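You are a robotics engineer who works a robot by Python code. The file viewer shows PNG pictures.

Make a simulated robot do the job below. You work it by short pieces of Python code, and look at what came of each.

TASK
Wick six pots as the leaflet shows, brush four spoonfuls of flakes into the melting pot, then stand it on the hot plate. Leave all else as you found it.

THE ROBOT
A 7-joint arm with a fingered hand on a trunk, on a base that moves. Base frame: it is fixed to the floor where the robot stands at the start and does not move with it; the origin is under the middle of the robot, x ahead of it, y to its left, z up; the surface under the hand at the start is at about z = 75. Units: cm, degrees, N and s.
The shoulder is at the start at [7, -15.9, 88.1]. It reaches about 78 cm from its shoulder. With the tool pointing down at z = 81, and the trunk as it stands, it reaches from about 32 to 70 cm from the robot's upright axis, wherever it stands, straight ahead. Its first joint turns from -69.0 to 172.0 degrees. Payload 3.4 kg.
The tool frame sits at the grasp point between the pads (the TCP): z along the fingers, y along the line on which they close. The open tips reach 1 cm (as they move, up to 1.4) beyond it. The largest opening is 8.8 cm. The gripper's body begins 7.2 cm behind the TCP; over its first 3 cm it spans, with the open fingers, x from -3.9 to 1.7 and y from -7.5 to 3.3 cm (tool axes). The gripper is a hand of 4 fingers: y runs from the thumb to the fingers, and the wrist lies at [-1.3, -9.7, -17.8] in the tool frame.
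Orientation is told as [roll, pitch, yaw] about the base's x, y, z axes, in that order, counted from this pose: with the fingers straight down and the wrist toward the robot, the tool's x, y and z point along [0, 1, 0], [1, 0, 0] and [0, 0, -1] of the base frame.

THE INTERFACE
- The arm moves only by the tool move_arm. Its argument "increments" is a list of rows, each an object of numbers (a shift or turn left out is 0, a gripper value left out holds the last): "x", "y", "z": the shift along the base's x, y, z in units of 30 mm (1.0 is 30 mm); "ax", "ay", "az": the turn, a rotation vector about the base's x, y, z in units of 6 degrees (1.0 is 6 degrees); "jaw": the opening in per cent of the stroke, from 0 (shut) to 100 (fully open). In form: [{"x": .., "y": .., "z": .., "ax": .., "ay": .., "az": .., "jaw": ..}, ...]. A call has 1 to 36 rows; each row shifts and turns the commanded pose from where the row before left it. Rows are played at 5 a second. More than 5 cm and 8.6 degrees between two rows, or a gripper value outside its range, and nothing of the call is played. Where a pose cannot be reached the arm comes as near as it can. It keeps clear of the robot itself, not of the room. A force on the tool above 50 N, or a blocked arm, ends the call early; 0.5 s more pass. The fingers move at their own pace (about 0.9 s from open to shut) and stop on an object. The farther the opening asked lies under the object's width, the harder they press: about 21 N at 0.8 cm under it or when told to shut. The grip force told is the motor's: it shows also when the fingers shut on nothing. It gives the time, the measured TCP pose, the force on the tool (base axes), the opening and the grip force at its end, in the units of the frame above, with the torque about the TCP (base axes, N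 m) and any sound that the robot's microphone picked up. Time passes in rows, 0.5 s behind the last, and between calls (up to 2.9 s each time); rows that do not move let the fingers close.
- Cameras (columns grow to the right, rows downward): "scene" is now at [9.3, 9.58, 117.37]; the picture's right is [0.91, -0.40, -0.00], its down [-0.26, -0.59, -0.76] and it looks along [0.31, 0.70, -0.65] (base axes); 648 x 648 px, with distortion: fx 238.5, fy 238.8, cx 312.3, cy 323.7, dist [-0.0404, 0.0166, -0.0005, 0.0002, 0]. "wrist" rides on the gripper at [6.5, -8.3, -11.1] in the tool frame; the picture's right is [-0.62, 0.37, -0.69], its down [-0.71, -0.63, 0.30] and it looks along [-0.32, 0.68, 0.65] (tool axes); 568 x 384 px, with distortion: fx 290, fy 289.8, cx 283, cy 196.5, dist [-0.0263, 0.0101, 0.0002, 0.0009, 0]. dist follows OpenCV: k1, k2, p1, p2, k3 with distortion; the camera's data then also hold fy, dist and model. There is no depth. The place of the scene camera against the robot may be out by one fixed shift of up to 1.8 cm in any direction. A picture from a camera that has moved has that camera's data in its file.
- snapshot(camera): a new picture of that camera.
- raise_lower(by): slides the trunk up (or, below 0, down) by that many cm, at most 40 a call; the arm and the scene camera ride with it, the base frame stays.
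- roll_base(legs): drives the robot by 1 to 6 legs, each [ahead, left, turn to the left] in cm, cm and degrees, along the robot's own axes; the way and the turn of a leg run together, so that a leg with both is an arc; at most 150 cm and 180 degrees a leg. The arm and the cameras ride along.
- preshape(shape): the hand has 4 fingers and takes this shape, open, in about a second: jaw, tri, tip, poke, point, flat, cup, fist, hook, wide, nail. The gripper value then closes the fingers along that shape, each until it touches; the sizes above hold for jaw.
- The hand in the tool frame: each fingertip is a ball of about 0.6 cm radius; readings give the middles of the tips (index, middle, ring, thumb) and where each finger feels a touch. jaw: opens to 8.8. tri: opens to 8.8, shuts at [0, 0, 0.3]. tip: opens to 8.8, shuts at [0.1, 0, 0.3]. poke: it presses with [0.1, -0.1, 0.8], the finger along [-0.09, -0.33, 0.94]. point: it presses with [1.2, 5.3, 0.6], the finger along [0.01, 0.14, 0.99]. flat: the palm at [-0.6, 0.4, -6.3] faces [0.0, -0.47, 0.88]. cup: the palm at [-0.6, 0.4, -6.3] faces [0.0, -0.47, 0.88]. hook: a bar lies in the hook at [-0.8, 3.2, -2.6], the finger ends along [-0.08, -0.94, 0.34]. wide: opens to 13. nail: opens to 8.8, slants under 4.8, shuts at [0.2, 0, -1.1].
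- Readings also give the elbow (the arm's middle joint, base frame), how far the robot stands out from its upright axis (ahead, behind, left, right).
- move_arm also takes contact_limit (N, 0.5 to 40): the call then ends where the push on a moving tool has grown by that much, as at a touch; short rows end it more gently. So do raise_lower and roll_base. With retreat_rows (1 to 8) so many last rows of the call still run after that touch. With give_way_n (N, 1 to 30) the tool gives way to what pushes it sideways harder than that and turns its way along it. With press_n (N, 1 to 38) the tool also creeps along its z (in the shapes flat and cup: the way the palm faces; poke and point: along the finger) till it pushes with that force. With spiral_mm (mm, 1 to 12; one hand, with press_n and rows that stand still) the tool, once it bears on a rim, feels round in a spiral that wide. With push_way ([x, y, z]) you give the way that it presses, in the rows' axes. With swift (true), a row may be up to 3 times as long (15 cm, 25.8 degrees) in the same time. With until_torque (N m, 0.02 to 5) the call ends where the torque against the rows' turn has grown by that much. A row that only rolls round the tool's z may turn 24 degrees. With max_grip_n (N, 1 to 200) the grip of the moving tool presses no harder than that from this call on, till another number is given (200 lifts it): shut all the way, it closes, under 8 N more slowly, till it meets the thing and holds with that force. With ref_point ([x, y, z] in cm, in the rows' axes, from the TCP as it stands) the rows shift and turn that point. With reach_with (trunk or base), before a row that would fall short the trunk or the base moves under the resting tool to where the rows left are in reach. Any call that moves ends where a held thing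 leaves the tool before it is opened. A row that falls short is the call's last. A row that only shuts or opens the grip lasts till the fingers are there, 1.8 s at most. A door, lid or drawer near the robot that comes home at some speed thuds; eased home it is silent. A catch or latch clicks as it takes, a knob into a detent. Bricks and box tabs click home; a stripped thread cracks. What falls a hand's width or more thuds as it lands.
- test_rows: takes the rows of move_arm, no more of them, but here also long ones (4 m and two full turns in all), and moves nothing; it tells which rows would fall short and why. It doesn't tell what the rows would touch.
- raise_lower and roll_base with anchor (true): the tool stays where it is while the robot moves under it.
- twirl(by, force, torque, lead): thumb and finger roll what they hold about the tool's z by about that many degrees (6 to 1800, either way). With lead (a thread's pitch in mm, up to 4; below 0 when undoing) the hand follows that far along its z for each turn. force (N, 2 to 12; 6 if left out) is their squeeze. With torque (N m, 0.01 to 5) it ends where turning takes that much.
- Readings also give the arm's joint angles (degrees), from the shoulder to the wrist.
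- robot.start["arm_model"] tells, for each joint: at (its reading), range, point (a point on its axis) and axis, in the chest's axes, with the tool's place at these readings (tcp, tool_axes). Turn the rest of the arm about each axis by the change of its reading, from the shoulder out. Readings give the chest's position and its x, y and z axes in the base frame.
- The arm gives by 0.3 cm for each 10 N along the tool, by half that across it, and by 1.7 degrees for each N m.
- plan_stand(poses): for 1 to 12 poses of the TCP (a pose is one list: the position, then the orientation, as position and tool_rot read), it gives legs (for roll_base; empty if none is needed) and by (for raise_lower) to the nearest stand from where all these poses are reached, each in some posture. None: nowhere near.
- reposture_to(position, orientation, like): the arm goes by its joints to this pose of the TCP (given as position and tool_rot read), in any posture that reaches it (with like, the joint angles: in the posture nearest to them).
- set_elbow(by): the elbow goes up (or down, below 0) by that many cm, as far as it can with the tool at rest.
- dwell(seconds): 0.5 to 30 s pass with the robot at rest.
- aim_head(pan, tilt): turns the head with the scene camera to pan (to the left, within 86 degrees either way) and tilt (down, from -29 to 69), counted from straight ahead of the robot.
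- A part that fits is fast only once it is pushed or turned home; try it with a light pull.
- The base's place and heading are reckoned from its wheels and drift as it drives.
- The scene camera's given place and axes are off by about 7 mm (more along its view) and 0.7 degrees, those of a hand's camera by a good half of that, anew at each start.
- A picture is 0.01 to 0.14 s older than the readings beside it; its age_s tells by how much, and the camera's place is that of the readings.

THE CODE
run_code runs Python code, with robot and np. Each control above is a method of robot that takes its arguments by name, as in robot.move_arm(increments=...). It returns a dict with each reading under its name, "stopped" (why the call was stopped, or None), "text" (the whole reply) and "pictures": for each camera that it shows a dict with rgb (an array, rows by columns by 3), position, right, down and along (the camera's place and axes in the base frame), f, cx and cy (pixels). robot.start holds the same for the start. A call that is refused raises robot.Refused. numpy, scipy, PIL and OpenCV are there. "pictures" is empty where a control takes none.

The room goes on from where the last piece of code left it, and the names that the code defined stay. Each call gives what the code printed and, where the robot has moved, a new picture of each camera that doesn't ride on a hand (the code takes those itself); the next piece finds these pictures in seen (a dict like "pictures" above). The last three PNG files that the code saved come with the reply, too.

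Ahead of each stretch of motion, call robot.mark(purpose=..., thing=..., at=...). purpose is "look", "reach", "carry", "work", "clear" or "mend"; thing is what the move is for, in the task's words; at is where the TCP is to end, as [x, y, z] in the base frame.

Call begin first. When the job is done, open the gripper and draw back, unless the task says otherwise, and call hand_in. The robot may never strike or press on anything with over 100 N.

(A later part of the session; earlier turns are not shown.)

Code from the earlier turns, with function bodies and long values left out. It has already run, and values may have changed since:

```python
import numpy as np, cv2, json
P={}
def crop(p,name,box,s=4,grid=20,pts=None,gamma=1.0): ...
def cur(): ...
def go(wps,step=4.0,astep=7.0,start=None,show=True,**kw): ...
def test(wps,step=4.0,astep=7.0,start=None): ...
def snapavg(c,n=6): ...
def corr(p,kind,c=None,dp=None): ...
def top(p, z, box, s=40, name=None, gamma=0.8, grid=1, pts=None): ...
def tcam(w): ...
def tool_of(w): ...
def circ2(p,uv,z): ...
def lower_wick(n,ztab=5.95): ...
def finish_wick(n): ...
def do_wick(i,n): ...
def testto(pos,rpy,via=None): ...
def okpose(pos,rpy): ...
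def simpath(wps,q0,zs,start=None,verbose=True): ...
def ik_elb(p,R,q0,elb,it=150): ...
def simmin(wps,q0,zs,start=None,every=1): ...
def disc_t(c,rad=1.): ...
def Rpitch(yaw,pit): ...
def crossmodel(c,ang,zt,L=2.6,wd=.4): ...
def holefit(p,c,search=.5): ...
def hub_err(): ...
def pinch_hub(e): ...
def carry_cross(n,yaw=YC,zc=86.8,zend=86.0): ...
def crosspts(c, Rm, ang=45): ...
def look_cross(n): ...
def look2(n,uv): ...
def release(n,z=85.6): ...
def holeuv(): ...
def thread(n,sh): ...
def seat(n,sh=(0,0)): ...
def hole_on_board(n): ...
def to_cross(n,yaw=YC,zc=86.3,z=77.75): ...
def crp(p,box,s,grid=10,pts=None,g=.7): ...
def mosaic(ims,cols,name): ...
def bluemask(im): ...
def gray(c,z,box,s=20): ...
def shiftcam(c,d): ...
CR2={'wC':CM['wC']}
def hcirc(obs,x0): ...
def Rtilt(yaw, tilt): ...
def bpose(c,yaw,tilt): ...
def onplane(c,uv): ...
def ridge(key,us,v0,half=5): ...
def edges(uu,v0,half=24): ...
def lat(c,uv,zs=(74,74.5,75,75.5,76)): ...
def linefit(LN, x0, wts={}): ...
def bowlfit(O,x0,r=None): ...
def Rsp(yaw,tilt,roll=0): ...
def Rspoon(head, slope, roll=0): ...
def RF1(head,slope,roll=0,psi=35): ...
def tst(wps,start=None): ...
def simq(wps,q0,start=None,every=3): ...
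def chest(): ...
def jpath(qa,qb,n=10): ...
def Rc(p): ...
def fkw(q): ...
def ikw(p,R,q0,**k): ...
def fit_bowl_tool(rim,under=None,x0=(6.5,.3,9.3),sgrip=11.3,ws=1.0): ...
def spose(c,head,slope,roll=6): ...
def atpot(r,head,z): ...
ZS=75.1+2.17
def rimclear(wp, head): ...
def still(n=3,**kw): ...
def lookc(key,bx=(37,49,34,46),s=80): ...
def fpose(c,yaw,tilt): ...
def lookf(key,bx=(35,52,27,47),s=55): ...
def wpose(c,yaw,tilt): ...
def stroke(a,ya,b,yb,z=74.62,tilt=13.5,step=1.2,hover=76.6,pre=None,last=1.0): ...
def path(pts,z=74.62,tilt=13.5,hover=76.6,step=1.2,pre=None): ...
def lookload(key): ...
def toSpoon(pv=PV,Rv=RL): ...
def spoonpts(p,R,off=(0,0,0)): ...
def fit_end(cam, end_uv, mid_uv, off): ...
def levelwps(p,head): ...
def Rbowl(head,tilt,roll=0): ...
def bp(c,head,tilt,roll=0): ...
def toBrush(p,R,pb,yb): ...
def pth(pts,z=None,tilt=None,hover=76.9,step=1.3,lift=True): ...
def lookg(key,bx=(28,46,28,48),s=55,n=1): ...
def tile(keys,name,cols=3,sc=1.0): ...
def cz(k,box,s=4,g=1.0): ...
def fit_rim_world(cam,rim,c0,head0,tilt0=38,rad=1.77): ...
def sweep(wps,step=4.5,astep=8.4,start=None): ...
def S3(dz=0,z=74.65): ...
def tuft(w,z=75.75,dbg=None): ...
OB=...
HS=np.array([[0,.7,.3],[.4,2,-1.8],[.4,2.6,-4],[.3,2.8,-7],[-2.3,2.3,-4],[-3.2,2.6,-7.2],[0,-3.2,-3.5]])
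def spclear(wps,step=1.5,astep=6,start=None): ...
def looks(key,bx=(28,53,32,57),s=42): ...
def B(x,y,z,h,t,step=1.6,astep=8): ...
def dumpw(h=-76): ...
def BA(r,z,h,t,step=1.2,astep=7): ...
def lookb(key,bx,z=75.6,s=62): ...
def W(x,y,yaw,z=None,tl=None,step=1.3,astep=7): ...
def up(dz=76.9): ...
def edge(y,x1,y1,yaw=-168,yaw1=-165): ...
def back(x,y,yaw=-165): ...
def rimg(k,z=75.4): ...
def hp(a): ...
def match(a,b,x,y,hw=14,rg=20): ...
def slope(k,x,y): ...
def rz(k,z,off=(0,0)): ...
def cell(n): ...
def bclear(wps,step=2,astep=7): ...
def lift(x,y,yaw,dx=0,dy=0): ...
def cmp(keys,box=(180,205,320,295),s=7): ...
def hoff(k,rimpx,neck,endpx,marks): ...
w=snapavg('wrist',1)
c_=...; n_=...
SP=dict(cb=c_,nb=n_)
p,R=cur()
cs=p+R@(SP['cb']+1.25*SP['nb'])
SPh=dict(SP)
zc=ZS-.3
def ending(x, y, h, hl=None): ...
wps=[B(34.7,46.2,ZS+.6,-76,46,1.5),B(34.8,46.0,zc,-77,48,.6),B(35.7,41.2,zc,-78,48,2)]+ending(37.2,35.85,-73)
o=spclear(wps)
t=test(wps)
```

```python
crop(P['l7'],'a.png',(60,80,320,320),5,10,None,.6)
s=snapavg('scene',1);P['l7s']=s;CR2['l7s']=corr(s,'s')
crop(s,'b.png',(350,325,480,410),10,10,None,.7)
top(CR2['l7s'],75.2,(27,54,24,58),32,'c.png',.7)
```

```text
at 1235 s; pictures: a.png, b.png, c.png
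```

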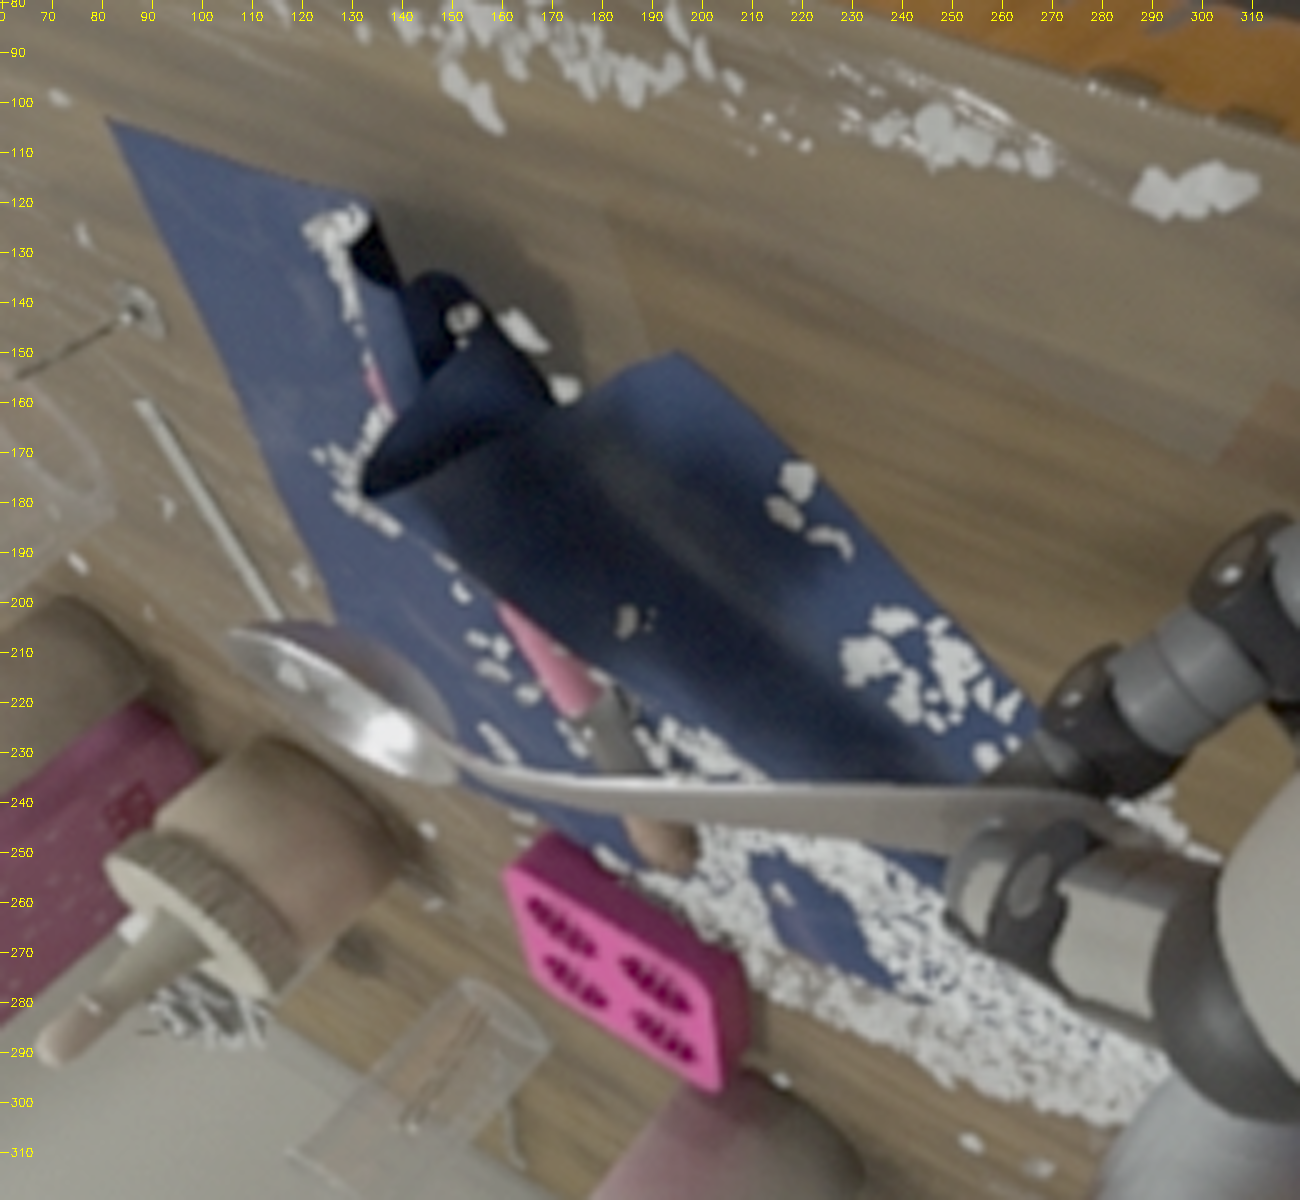

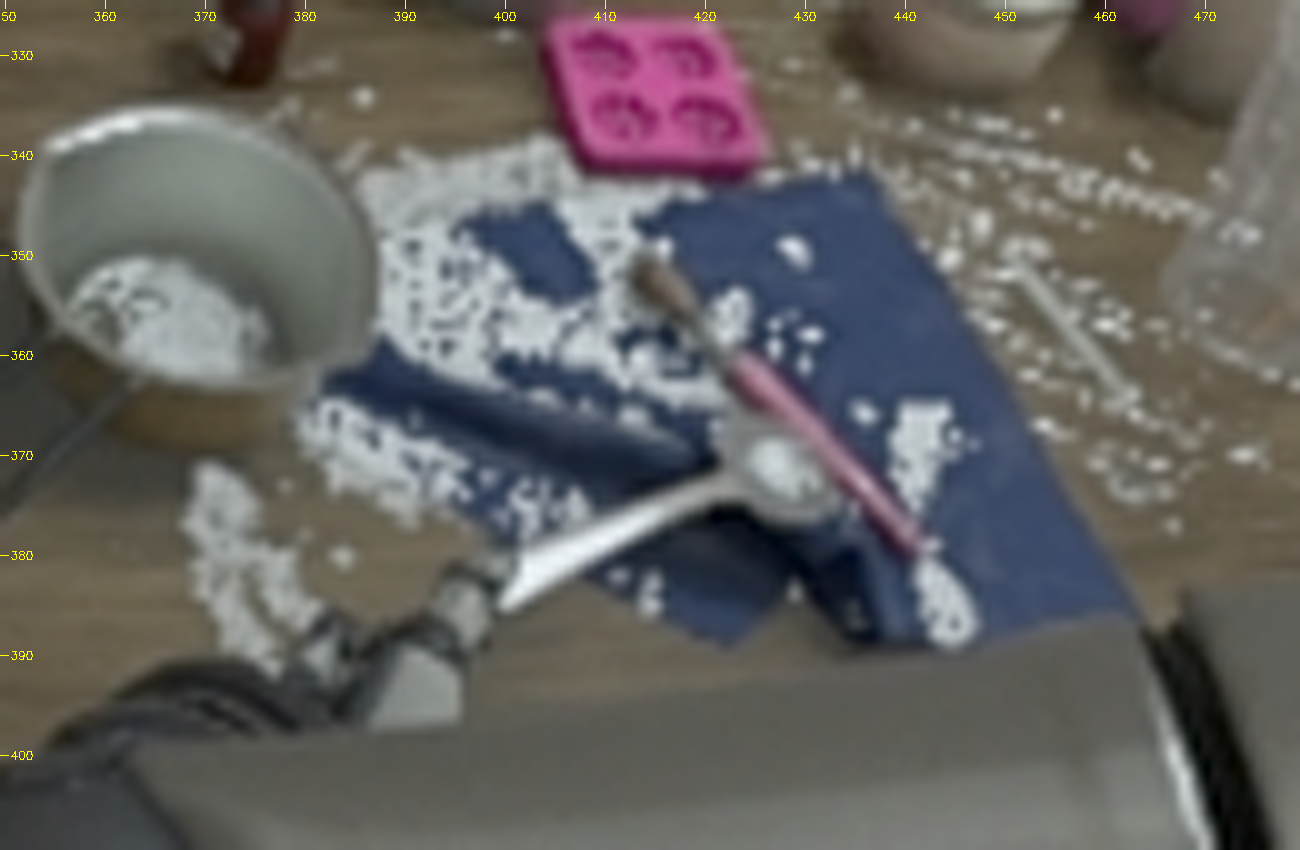

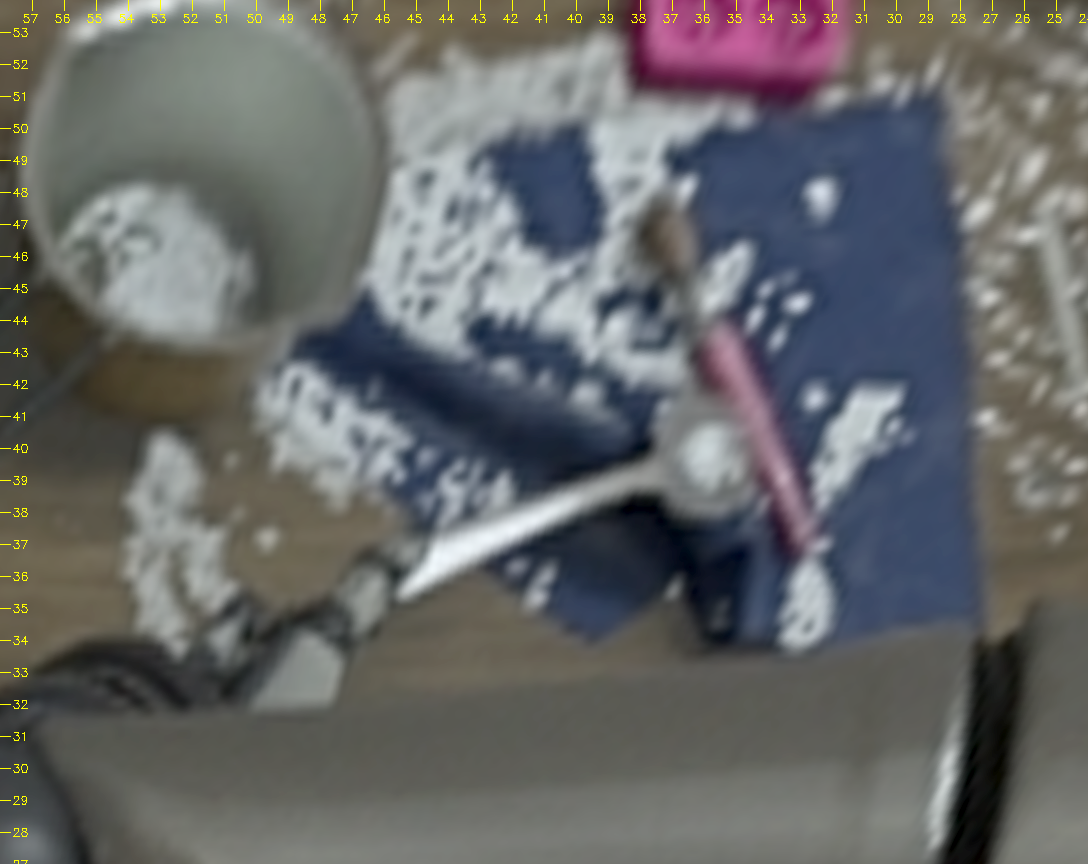

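```python
tc=tcam(P['l7'])
c_,n_=fit_bowl_tool([(104.5,206.5),(107,205.8),(115,208),(127,214.5),(138,221.5),(147,228.5),(151,233.5),(149.5,236.3),(142,235.5),(131,230.7),(119,222.5),(108,213)],sgrip=10.65)
print(SPh)
SP=dict(cb=(c_+SPh['cb'])/2,nb=(n_+SPh['nb'])/2)
zd=ZS-.5
for h in (-60,-66,-72):
    w1=[B(36.0,39.8,82.6,h,22,2,8),B(35.9,40.3,80.2,h,48,2,8),B(35.8,40.5,ZS+.6,h,58,1.4,8),B(35.8,40.5,zd,h,58,.55)]
    w2=[B(33.7,43.9,zd,h,58,.8)]
    w3=[B(30.8,48.2,zd,h,58,.8)]
    t=test(w1+w2+w3)
    if 'every row' in t['text']: break
print(h);o=spclear(w1+w2+w3)
```

```text
centre [5.21 0.23 9.61] normal [-0.14 -0.98  0.16] rms 0.2832239732781686 dist 10.67080537488665
{'cb': array([5.59, 0.11, 9.38]), 'nb': array([ 0.04, -1.  ,  0.05])}
24 every row is in reach
fingertips at the last pose, as now bent (base frame): [[27.1, 54.4, 84.6], [24.3, 55.8, 88.7], [24.9, 56.7, 89.9], [27.4, 53.9, 85.2]]
-60
handle [6.6 7.3 7.9 8.3 8.2 8.1 8.1 8.  7.9 7.8 7.7 7.7 7.7 7.7 7.8 7.9 8.  8.3 8.5 8.8 9.1 9.4 9.6 9.4]
bowl [9.7 9.3 8.8 8.2 8.1 8.  7.8 7.6 7.8 8.  8.2 8.4 8.1 7.9 7.8 7.7 7.6 7.7 7.8 7.9 8.1 8.3 8.6 8.8]
hand [6.4 7.  7.9 9.1 9.2 9.3 9.4 9.6 9.2 8.9 8.6 8.3 8.6 8.8 9.1 9.4 9.6 9.9 9.7 9.6 9.4 9.3 9.1 9. ] zmin 77.6
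at 1239 s; pictures: scene
```

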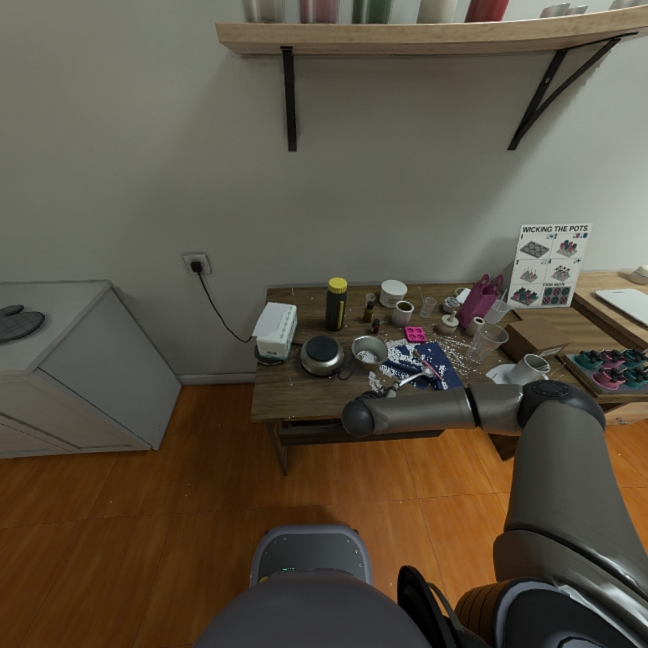

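```python
SP=dict(cb=np.array([c_[0],.15,c_[2]]),nb=n_);h=-60
w1=[B(36.3,39.4,82.6,h,22,2,8),B(36.2,40.2,80.2,h,48,2,8),B(36.2,40.3,ZS+.6,h,58,1.4,8),B(36.2,40.3,zd,h,58,.55)]
w2=[B(34.1,43.7,zd,h,58,.8)]
robot.mark(purpose='mend',thing='mat under the flakes (pull the folds flat)',at=list(map(float,w2[-1]['p'])))
go(w1+w2);looks('m1',(27,52,27,54),40)
crop(P['m1'],'b.png',(0,100,260,330),5,10,None,.7)
```

```text
stopped: None | t=1242.5 position=[30.43, 49.86, 85.11] tool_rot=[-36.4, 35.4, 105.9] wrist_force=[-0.7, 0.2, 0.2] torque=[0.02, -0.01, 0.0] gripper_width=0.31 finger_force=14.2
    touch: [[0.08, 0.0, 0.19], -, -, [0.18, -0.11, 0.19]]
    joint angles: [100.9, 83.5, 69.5, 132.7, 73.2, 54.7, 104.7]
    elbow: [-0.15, 28.64, 107.48]
    joints allow a turn about the tool's z of: [50.0, -280.0]
at 1243 s; pictures: scene, a.png, c.png, b.png
```

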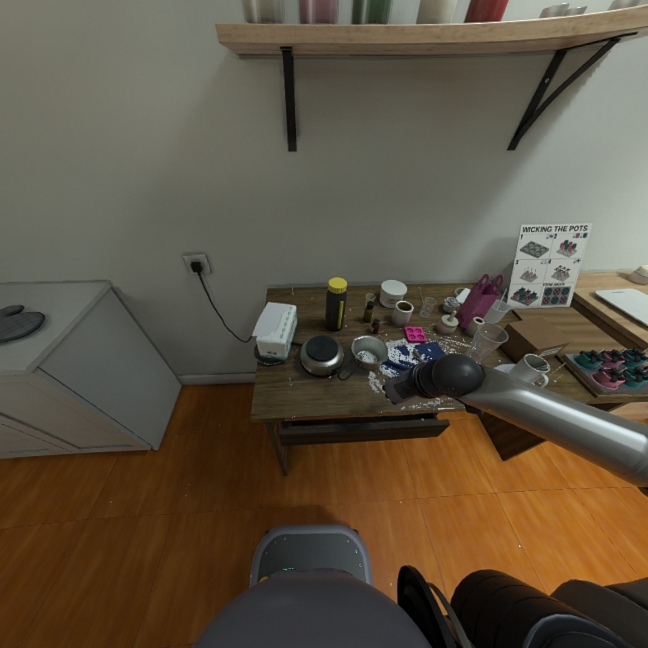

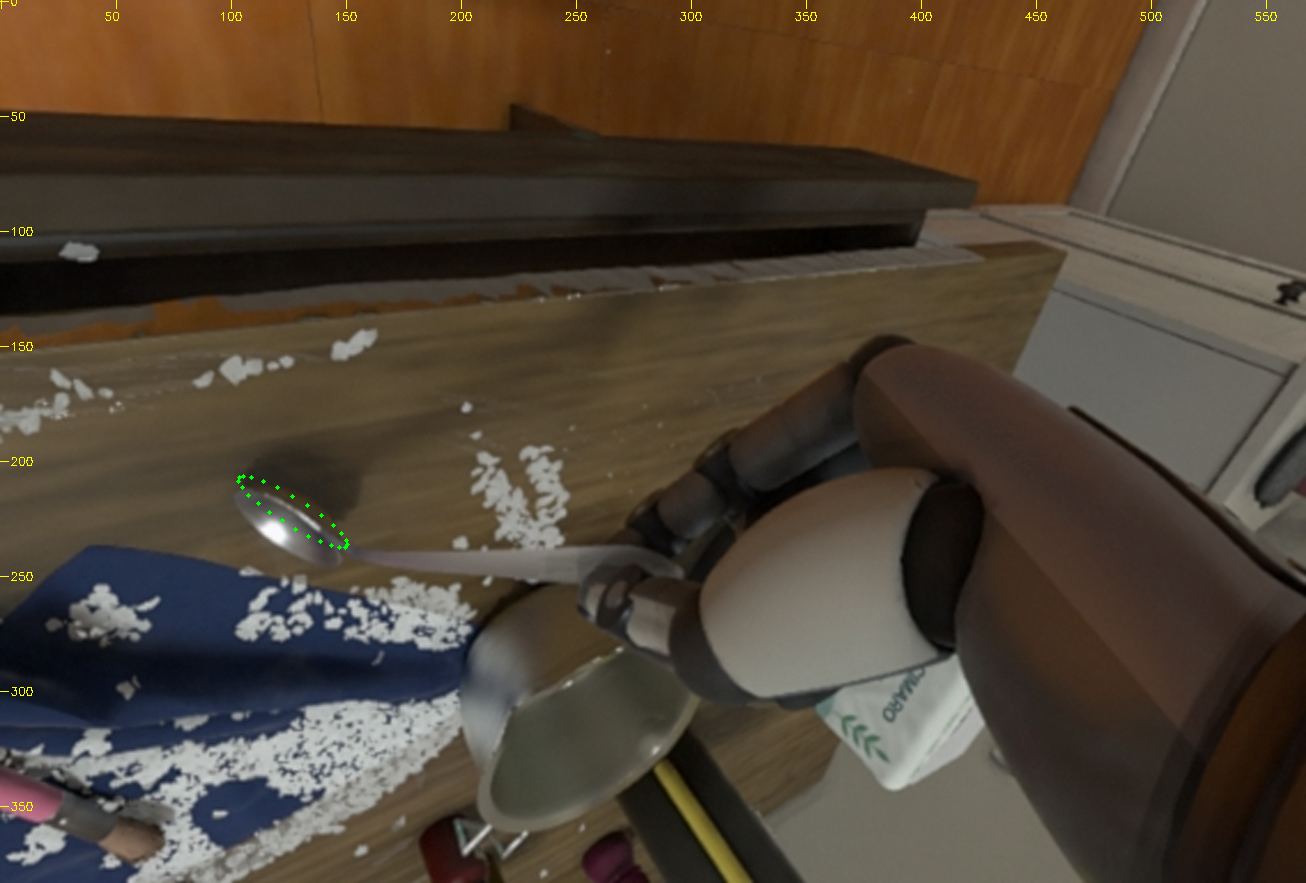

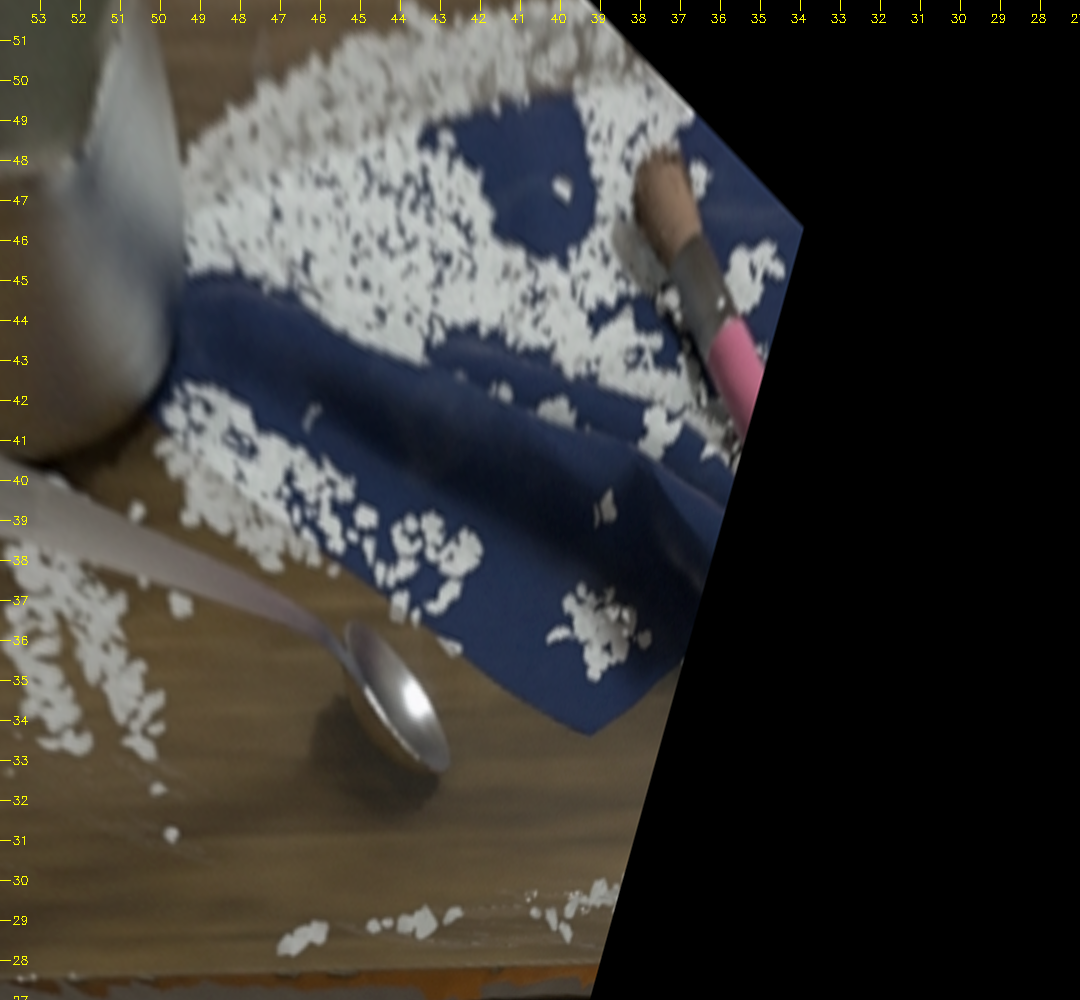

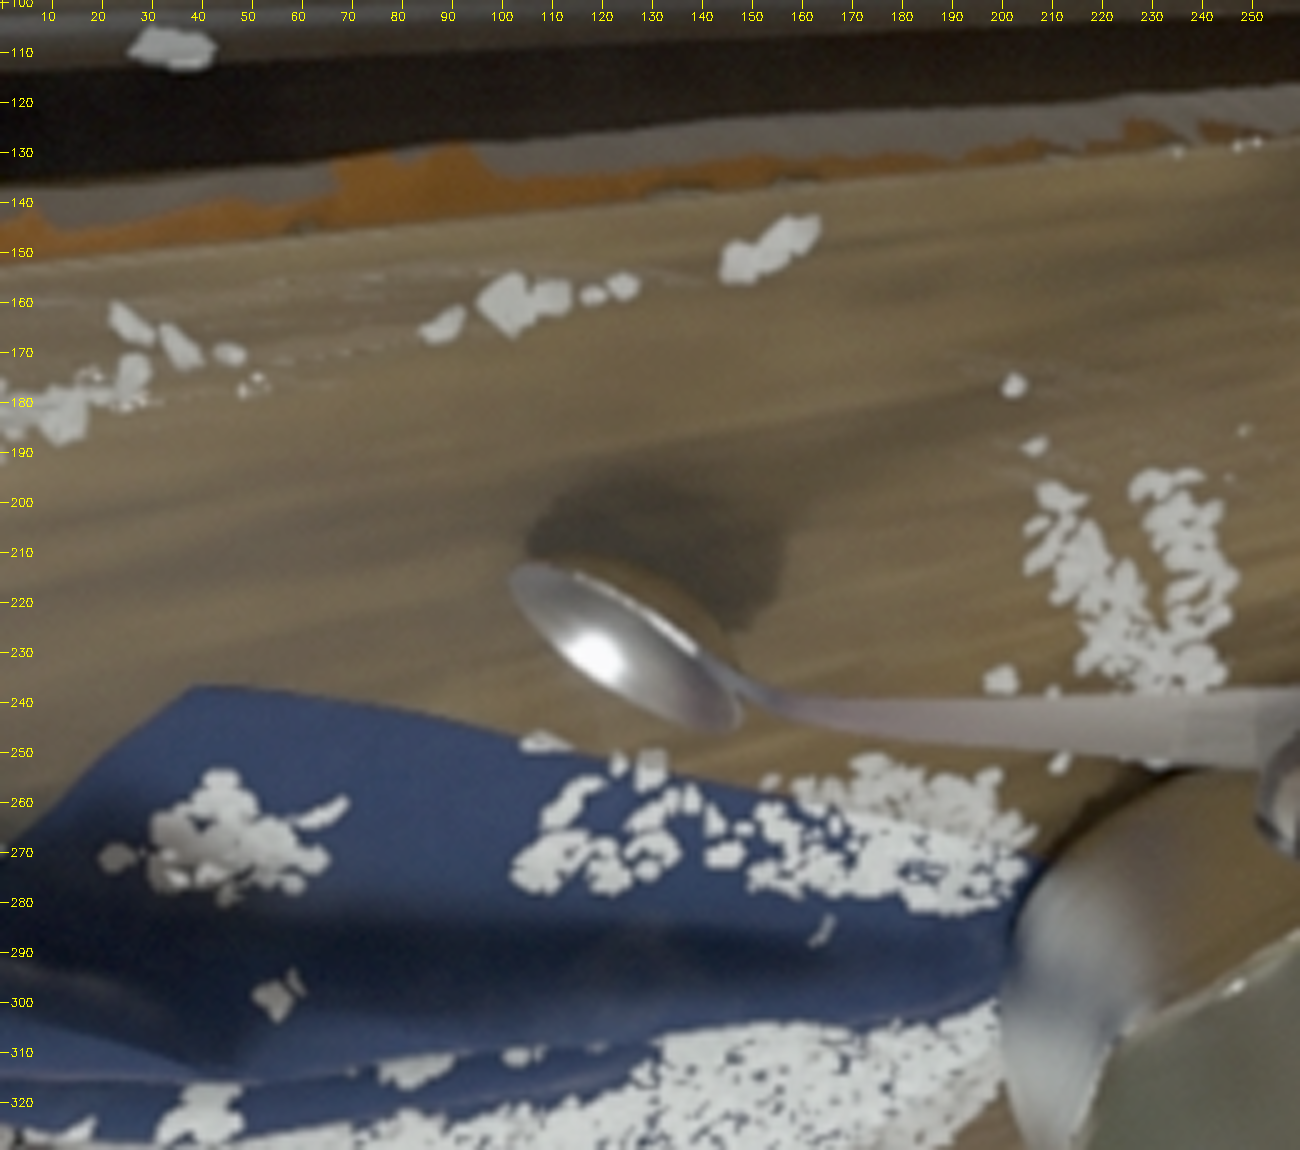

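```python
wps=[B(34.1,43.7,ZS+2.2,-60,55,1.4),B(38,44,81.5,-58,52,2.4),B(44.2,44.0,80.0,-55,50,2.4)]
o=spclear(wps)
t=test(wps)
if 'every row' in t['text'] and o[:,:3].min()>.6:
    robot.mark(purpose='reach',thing='flakes in the valley of the mat',at=list(map(float,wps[-1]['p'])))
    go(wps);looks('m2',(35,54,31,52),52)
    crop(P['m2'],'b.png',(85,175,175,255),11,10,None,1.2)
```

```text
handle [7.7 7.6 5.9 4.5 3.2 2.2 1.7]
bowl [6.9 6.5 4.8 3.3 2.4 2.2 1.9]
hand [ 9.8 10.4  9.5  8.9  7.4  6.1  5.1] zmin 84.8
7 every row is in reach
fingertips at the last pose, as now bent (base frame): [[39.3, 51.1, 86.6], [36.0, 52.8, 90.2], [36.4, 53.8, 91.3], [39.6, 50.7, 87.3]]
stopped: None | t=1248.0 position=[39.29, 51.08, 86.93] tool_rot=[-39.4, 43.3, 109.3] wrist_force=[0.1, 0.6, -0.8] torque=[0.0, 0.01, 0.03] gripper_width=0.27 finger_force=14.3
    touch: [[0.14, -0.06, 0.16], -, -, [0.19, -0.09, 0.08]]
    joint angles: [98.4, 67.3, 74.3, 116.6, 72.9, 55.0, 98.9]
    elbow: [6.98, 31.08, 108.56]
    joints allow a turn about the tool's z of: [50.0, -280.0]
at 1248 s; pictures: scene, a.png, c.png, b.png
```

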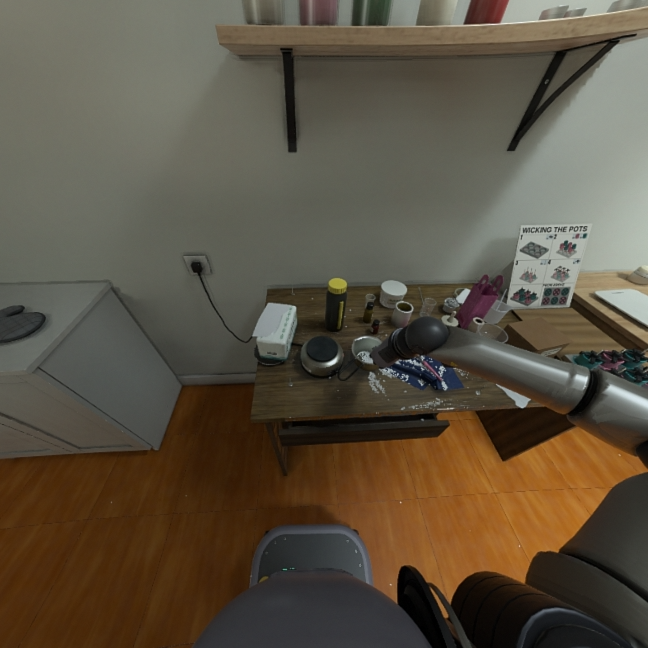

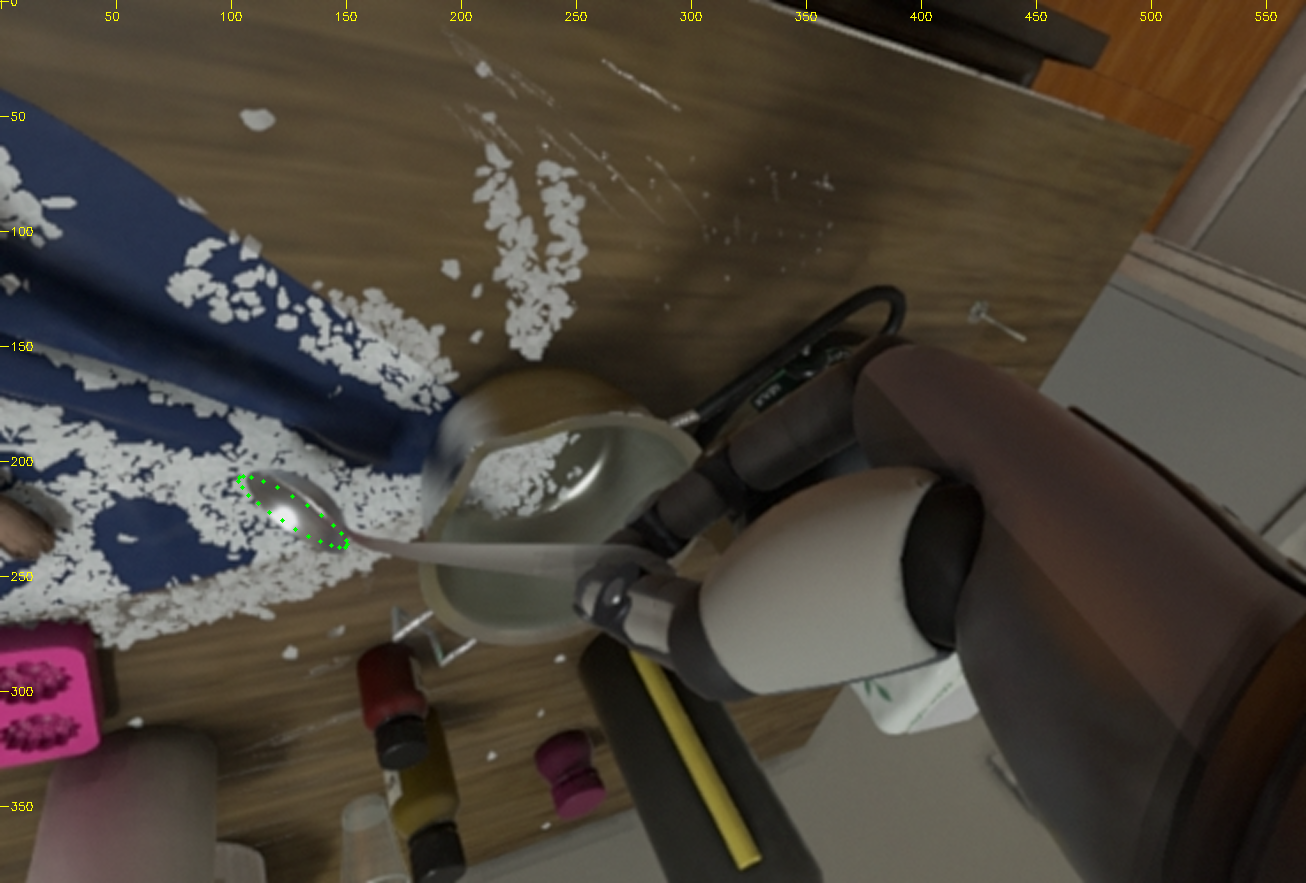

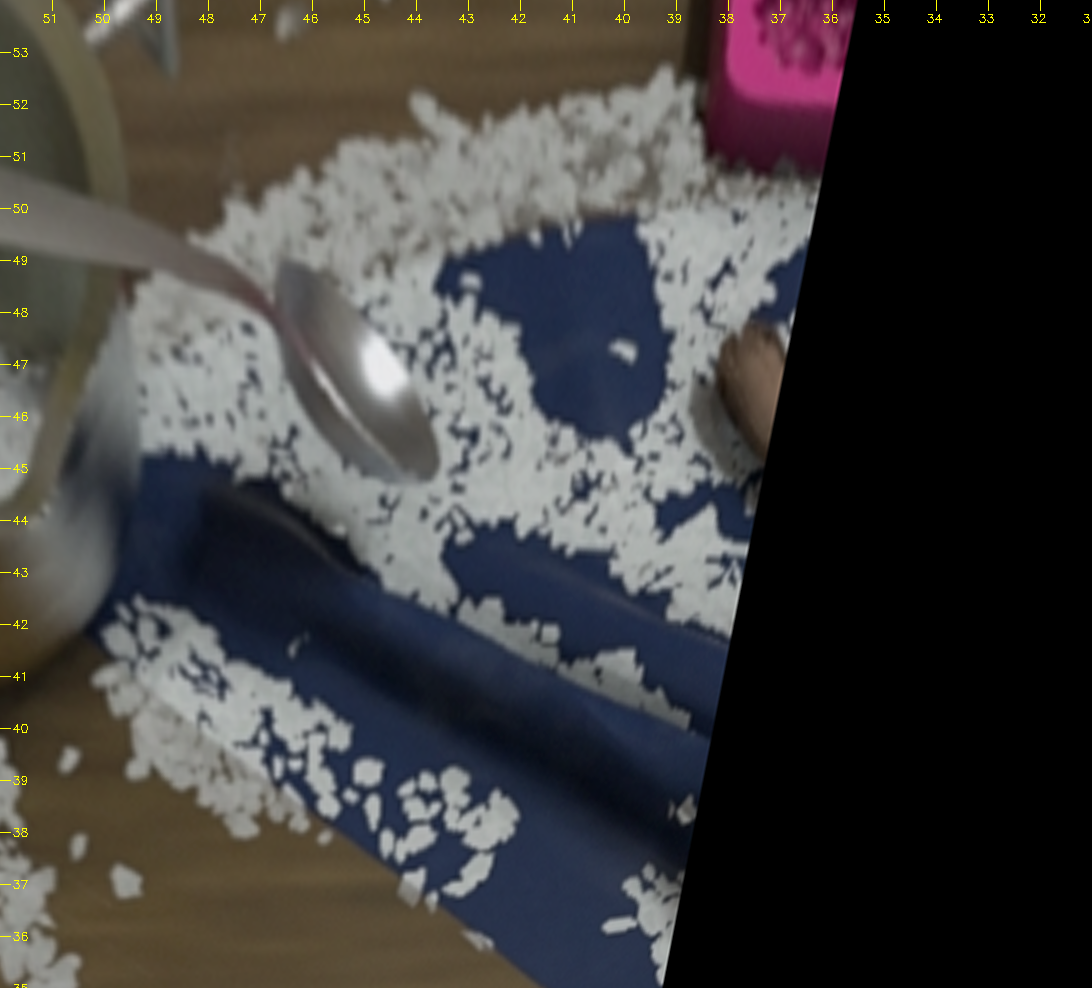

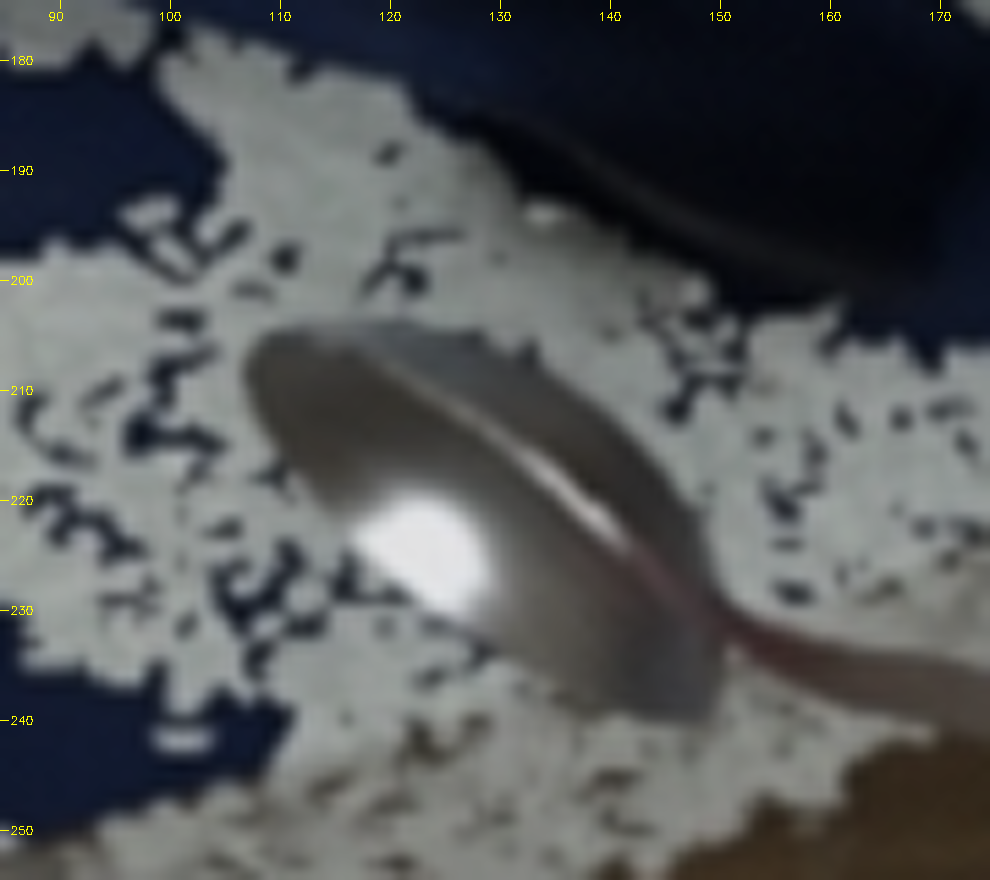

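```python
c_,n_=fit_bowl_tool([(107,208),(109,204.8),(114,205),(122,209),(133,216),(142,224),(149,232),(150.3,237),(147,240.3),(139,239.3),(128,232.5),(117,223.5),(110,215)],sgrip=10.65)
SP=dict(cb=c_,nb=n_);SPh=dict(SP)
def BR(x,y,z,h,op,t,step=1.4,astep=7):
    # handle heading h, opening azimuth op, opening tilt t
    D=np.radians(h-op);s=np.degrees(np.arctan(np.tan(np.radians(t))*np.cos(D)));ro=np.degrees(np.arcsin(np.sin(np.radians(t))*np.sin(D)))
    return dict(**bp([x,y,z],h,s,ro),step=step,astep=astep)
q=BR(45,45.3,77,-42,-75,47);print((q['R']@SP['nb']),np.degrees(np.arctan2(*(q['R']@SP['nb'])[[1,0]])))
zc=ZS-.12
def ending(x,y,h,hl=None):
    hl=h if hl is None else hl
    d=np.array([np.cos(np.radians(h)),np.sin(np.radians(h))]);q=lambda s:np.array([x,y])-s*d
    return [BR(*q(.45),zc,hl,h,46,.9),BR(*q(.55),zc-.05,hl,h,37,1,6),B(*q(.95),zc+.05,hl,24,2,7),B(*q(1.5),79.2,hl,10,2,7.5),B(*q(2.2),82.2,hl,-2,2.5,8)]
wps=[BR(44.9,45.0,78.6,-42,-72,48,1.4),BR(44.9,45.2,ZS+.4,-41,-75,48,.9),BR(44.9,45.1,zc,-41,-76,48,.5),BR(44.6,42.4,zc,-52,-84,47,1.4),BR(44.8,40.0,zc,-57,-76,46,1.3)]+ending(45.3,37.8,-68,-58)
o=spclear(wps);print(o[:,3].round(1))
```

```text
centre [5.11 0.21 9.67] normal [-0.02 -1.    0.09] rms 0.279716036031346 dist 10.674156820103352
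[ 0.19 -0.71  0.68] -74.99999999999999
handle [ 0.7 -0.  -0.3 -0.1 -0.   0.1 -0.2  0.5  1.4  2.3  2.7  3.2  3.7  3.   2.2  1.5  1.3  1.2  1.3  1.1  0.8]
bowl [1.6 1.2 1.2 1.3 1.4 1.6 2.8 4.  5.2 6.4 7.  7.6 8.2 8.2 8.2 8.3 8.1 7.9 7.4 6.9 6.6]
hand [4.  3.1 2.6 2.1 1.8 1.6 1.4 1.3 1.5 1.7 2.  2.3 2.6 2.  1.3 0.9 1.2 1.3 1.5 1.2 0.9] zmin 75.6
[84.5 83.3 82.8 82.2 81.9 81.6 81.6 81.6 81.8 82.  82.1 82.1 82.2 81.3 80.3 79.  77.8 77.  76.2 75.9 75.6]
at 1248 s; pictures: none, as the robot has not moved
```

```python
def wclear(w_):
    p=np.array(w_['p']);R=w_['R'];H=p+np.linspace([0,0,.3],SP['cb']*.84,14)@R.T;Bc=p+R@SP['cb'];Hd=p+HS@R.T
    dd=lambda X: np.min(np.linalg.norm(X[:,None]-OB[None],axis=2))
    return round(dd(H)-.5,1),round(dd(Hd)-.8,1),round(Hd[:,2].min()-.8,1)
for (x,y,op) in [(44.9,45.1,-76),(44.7,44.3,-80),(44.6,43.4,-84),(44.6,42.4,-84),(44.8,40,-76),(46.6,46,-70),(47,44,-85),(47,42,-90)]:
    print((x,y),[(h,)+tuple(float(v) for v in wclear(BR(x,y,zc,h,op,48))) for h in (-15,-25,-32,-40,-48,-56)])
```

```text
(44.9, 45.1) [(-15, 1.7, 3.7, 78.7), (-25, 0.5, 2.6, 80.2), (-32, -0.2, 1.9, 80.9), (-40, 0.1, 1.6, 81.5), (-48, 0.3, 1.6, 82.0), (-56, 0.4, 2.0, 82.3)]
(44.7, 44.3) [(-15, 2.5, 4.2, 77.9), (-25, 1.2, 2.8, 79.7), (-32, 0.4, 2.1, 80.5), (-40, -0.3, 1.6, 81.2), (-48, -0.2, 1.5, 81.8), (-56, -0.1, 1.8, 82.2)]
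(44.6, 43.4) [(-15, 3.4, 4.7, 76.9), (-25, 2.0, 3.1, 79.0), (-32, 1.1, 2.2, 80.1), (-40, 0.3, 1.6, 80.9), (-48, -0.0, 1.4, 81.5), (-56, -0.2, 1.7, 82.0)]
(44.6, 42.4) [(-15, 4.2, 5.0, 76.9), (-25, 2.8, 3.3, 79.0), (-32, 1.9, 2.4, 80.1), (-40, 1.1, 1.7, 80.9), (-48, 0.7, 1.4, 81.5), (-56, 0.5, 1.7, 82.0)]
(44.8, 40) [(-15, 6.0, 6.1, 78.7), (-25, 4.8, 4.5, 80.2), (-32, 4.0, 3.6, 80.9), (-40, 3.3, 2.8, 81.5), (-48, 2.9, 2.3, 82.0), (-56, 2.6, 2.0, 82.3)]
(46.6, 46) [(-15, 0.1, 1.8, 79.7), (-25, 0.2, 1.2, 80.8), (-32, 0.0, 1.2, 81.4), (-40, -0.1, 1.7, 81.9), (-48, -0.2, 1.8, 82.3), (-56, -0.3, 1.9, 82.5)]
(47, 44) [(-15, 2.0, 2.3, 76.6), (-25, 0.2, 0.7, 78.9), (-32, -0.4, 0.2, 80.0), (-40, -0.1, 0.6, 80.8), (-48, 0.0, 0.9, 81.5), (-56, 0.0, 1.8, 81.9)]
(47, 42) [(-15, 3.8, 3.7, 75.2), (-25, 1.9, 1.5, 77.9), (-32, 0.9, 0.3, 79.2), (-40, 0.6, 0.5, 80.3), (-48, 0.4, 0.5, 81.1), (-56, 0.3, 1.5, 81.6)]
at 1248 s; pictures: none, as the robot has not moved
```

```python
wps=[BR(44.6,44.4,79.8,-30,-66,49,1.4,8),BR(44.9,45.0,78.4,-21,-72,48,1.2,8),BR(44.9,45.1,zc,-21,-74,48,.55),BR(44.6,43.4,zc,-33,-80,47,.9),BR(44.6,42.2,zc,-43,-82,47,.7),BR(44.8,40.0,zc,-56,-76,46,1.2)]+ending(45.3,37.8,-68,-56)
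o=spclear(wps);print(o[:,3].round(1))
t=test(wps)
if 'every row' in t['text'] and o[:,:3].min()>.55:
    robot.mark(purpose='work',thing='fill the spoon with the brushed flakes against the brush',at=list(map(float,wps[-1]['p'])))
    go(wps);looks('l8',(33,54,31,54),45)
    crop(P['l8'],'b.png',(85,170,175,250),11,10,None,1.2)
```

```text
handle [1.4 1.5 1.6 1.2 0.9 0.7 0.7 0.8 0.9 1.  1.  1.  1.  1.1 1.4 1.9 2.3 2.8 3.3 3.8 3.1 2.4 1.9 1.7 1.6 1.5 1.6 1.4 1.2]
bowl [1.8 1.7 1.5 1.5 1.3 1.2 1.3 1.4 1.6 2.4 3.1 3.5 3.9 4.2 5.  5.7 6.4 7.  7.6 8.2 8.2 8.2 8.3 8.2 8.2 7.9 7.4 6.9 6.6]
hand [4.8 4.8 4.8 4.3 3.8 3.5 3.3 3.1 3.  2.6 2.2 1.9 1.7 1.5 1.4 1.5 1.7 2.  2.4 2.8 2.1 1.5 1.3 1.2 1.5 1.6 1.8 1.5 1.2] zmin 75.6
[85.2 84.8 84.4 83.4 82.4 81.4 81.  80.5 80.  80.2 80.4 80.6 80.9 81.1 81.4 81.7 81.9 82.  82.1 82.2 81.2 80.3 79.4 78.6 77.8 77.  76.2 75.9 75.6]
29 every row is in reach
fingertips at the last pose, as now bent (base frame): [[38.6, 48.6, 79.8], [34.5, 51.8, 79.7], [34.6, 53.3, 79.9], [38.5, 48.8, 80.6]]
stopped: None | t=1257.8 position=[38.5, 48.8, 80.14] tool_rot=[-176.4, 83.2, -24.4] wrist_force=[0.0, -0.4, -0.8] torque=[0.02, 0.01, -0.01] gripper_width=0.27 finger_force=14.2
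    touch: [[0.21, 0.0, 0.12], -, -, [0.2, -0.11, 0.12]]
    joint angles: [82.3, 50.6, 58.5, 117.8, 7.3, 84.6, 121.9]
    elbow: [13.05, 35.81, 103.25]
    joints allow a turn about the tool's z of: [50.0, -160.0]
at 1258 s; pictures: scene, a.png, c.png, b.png
```

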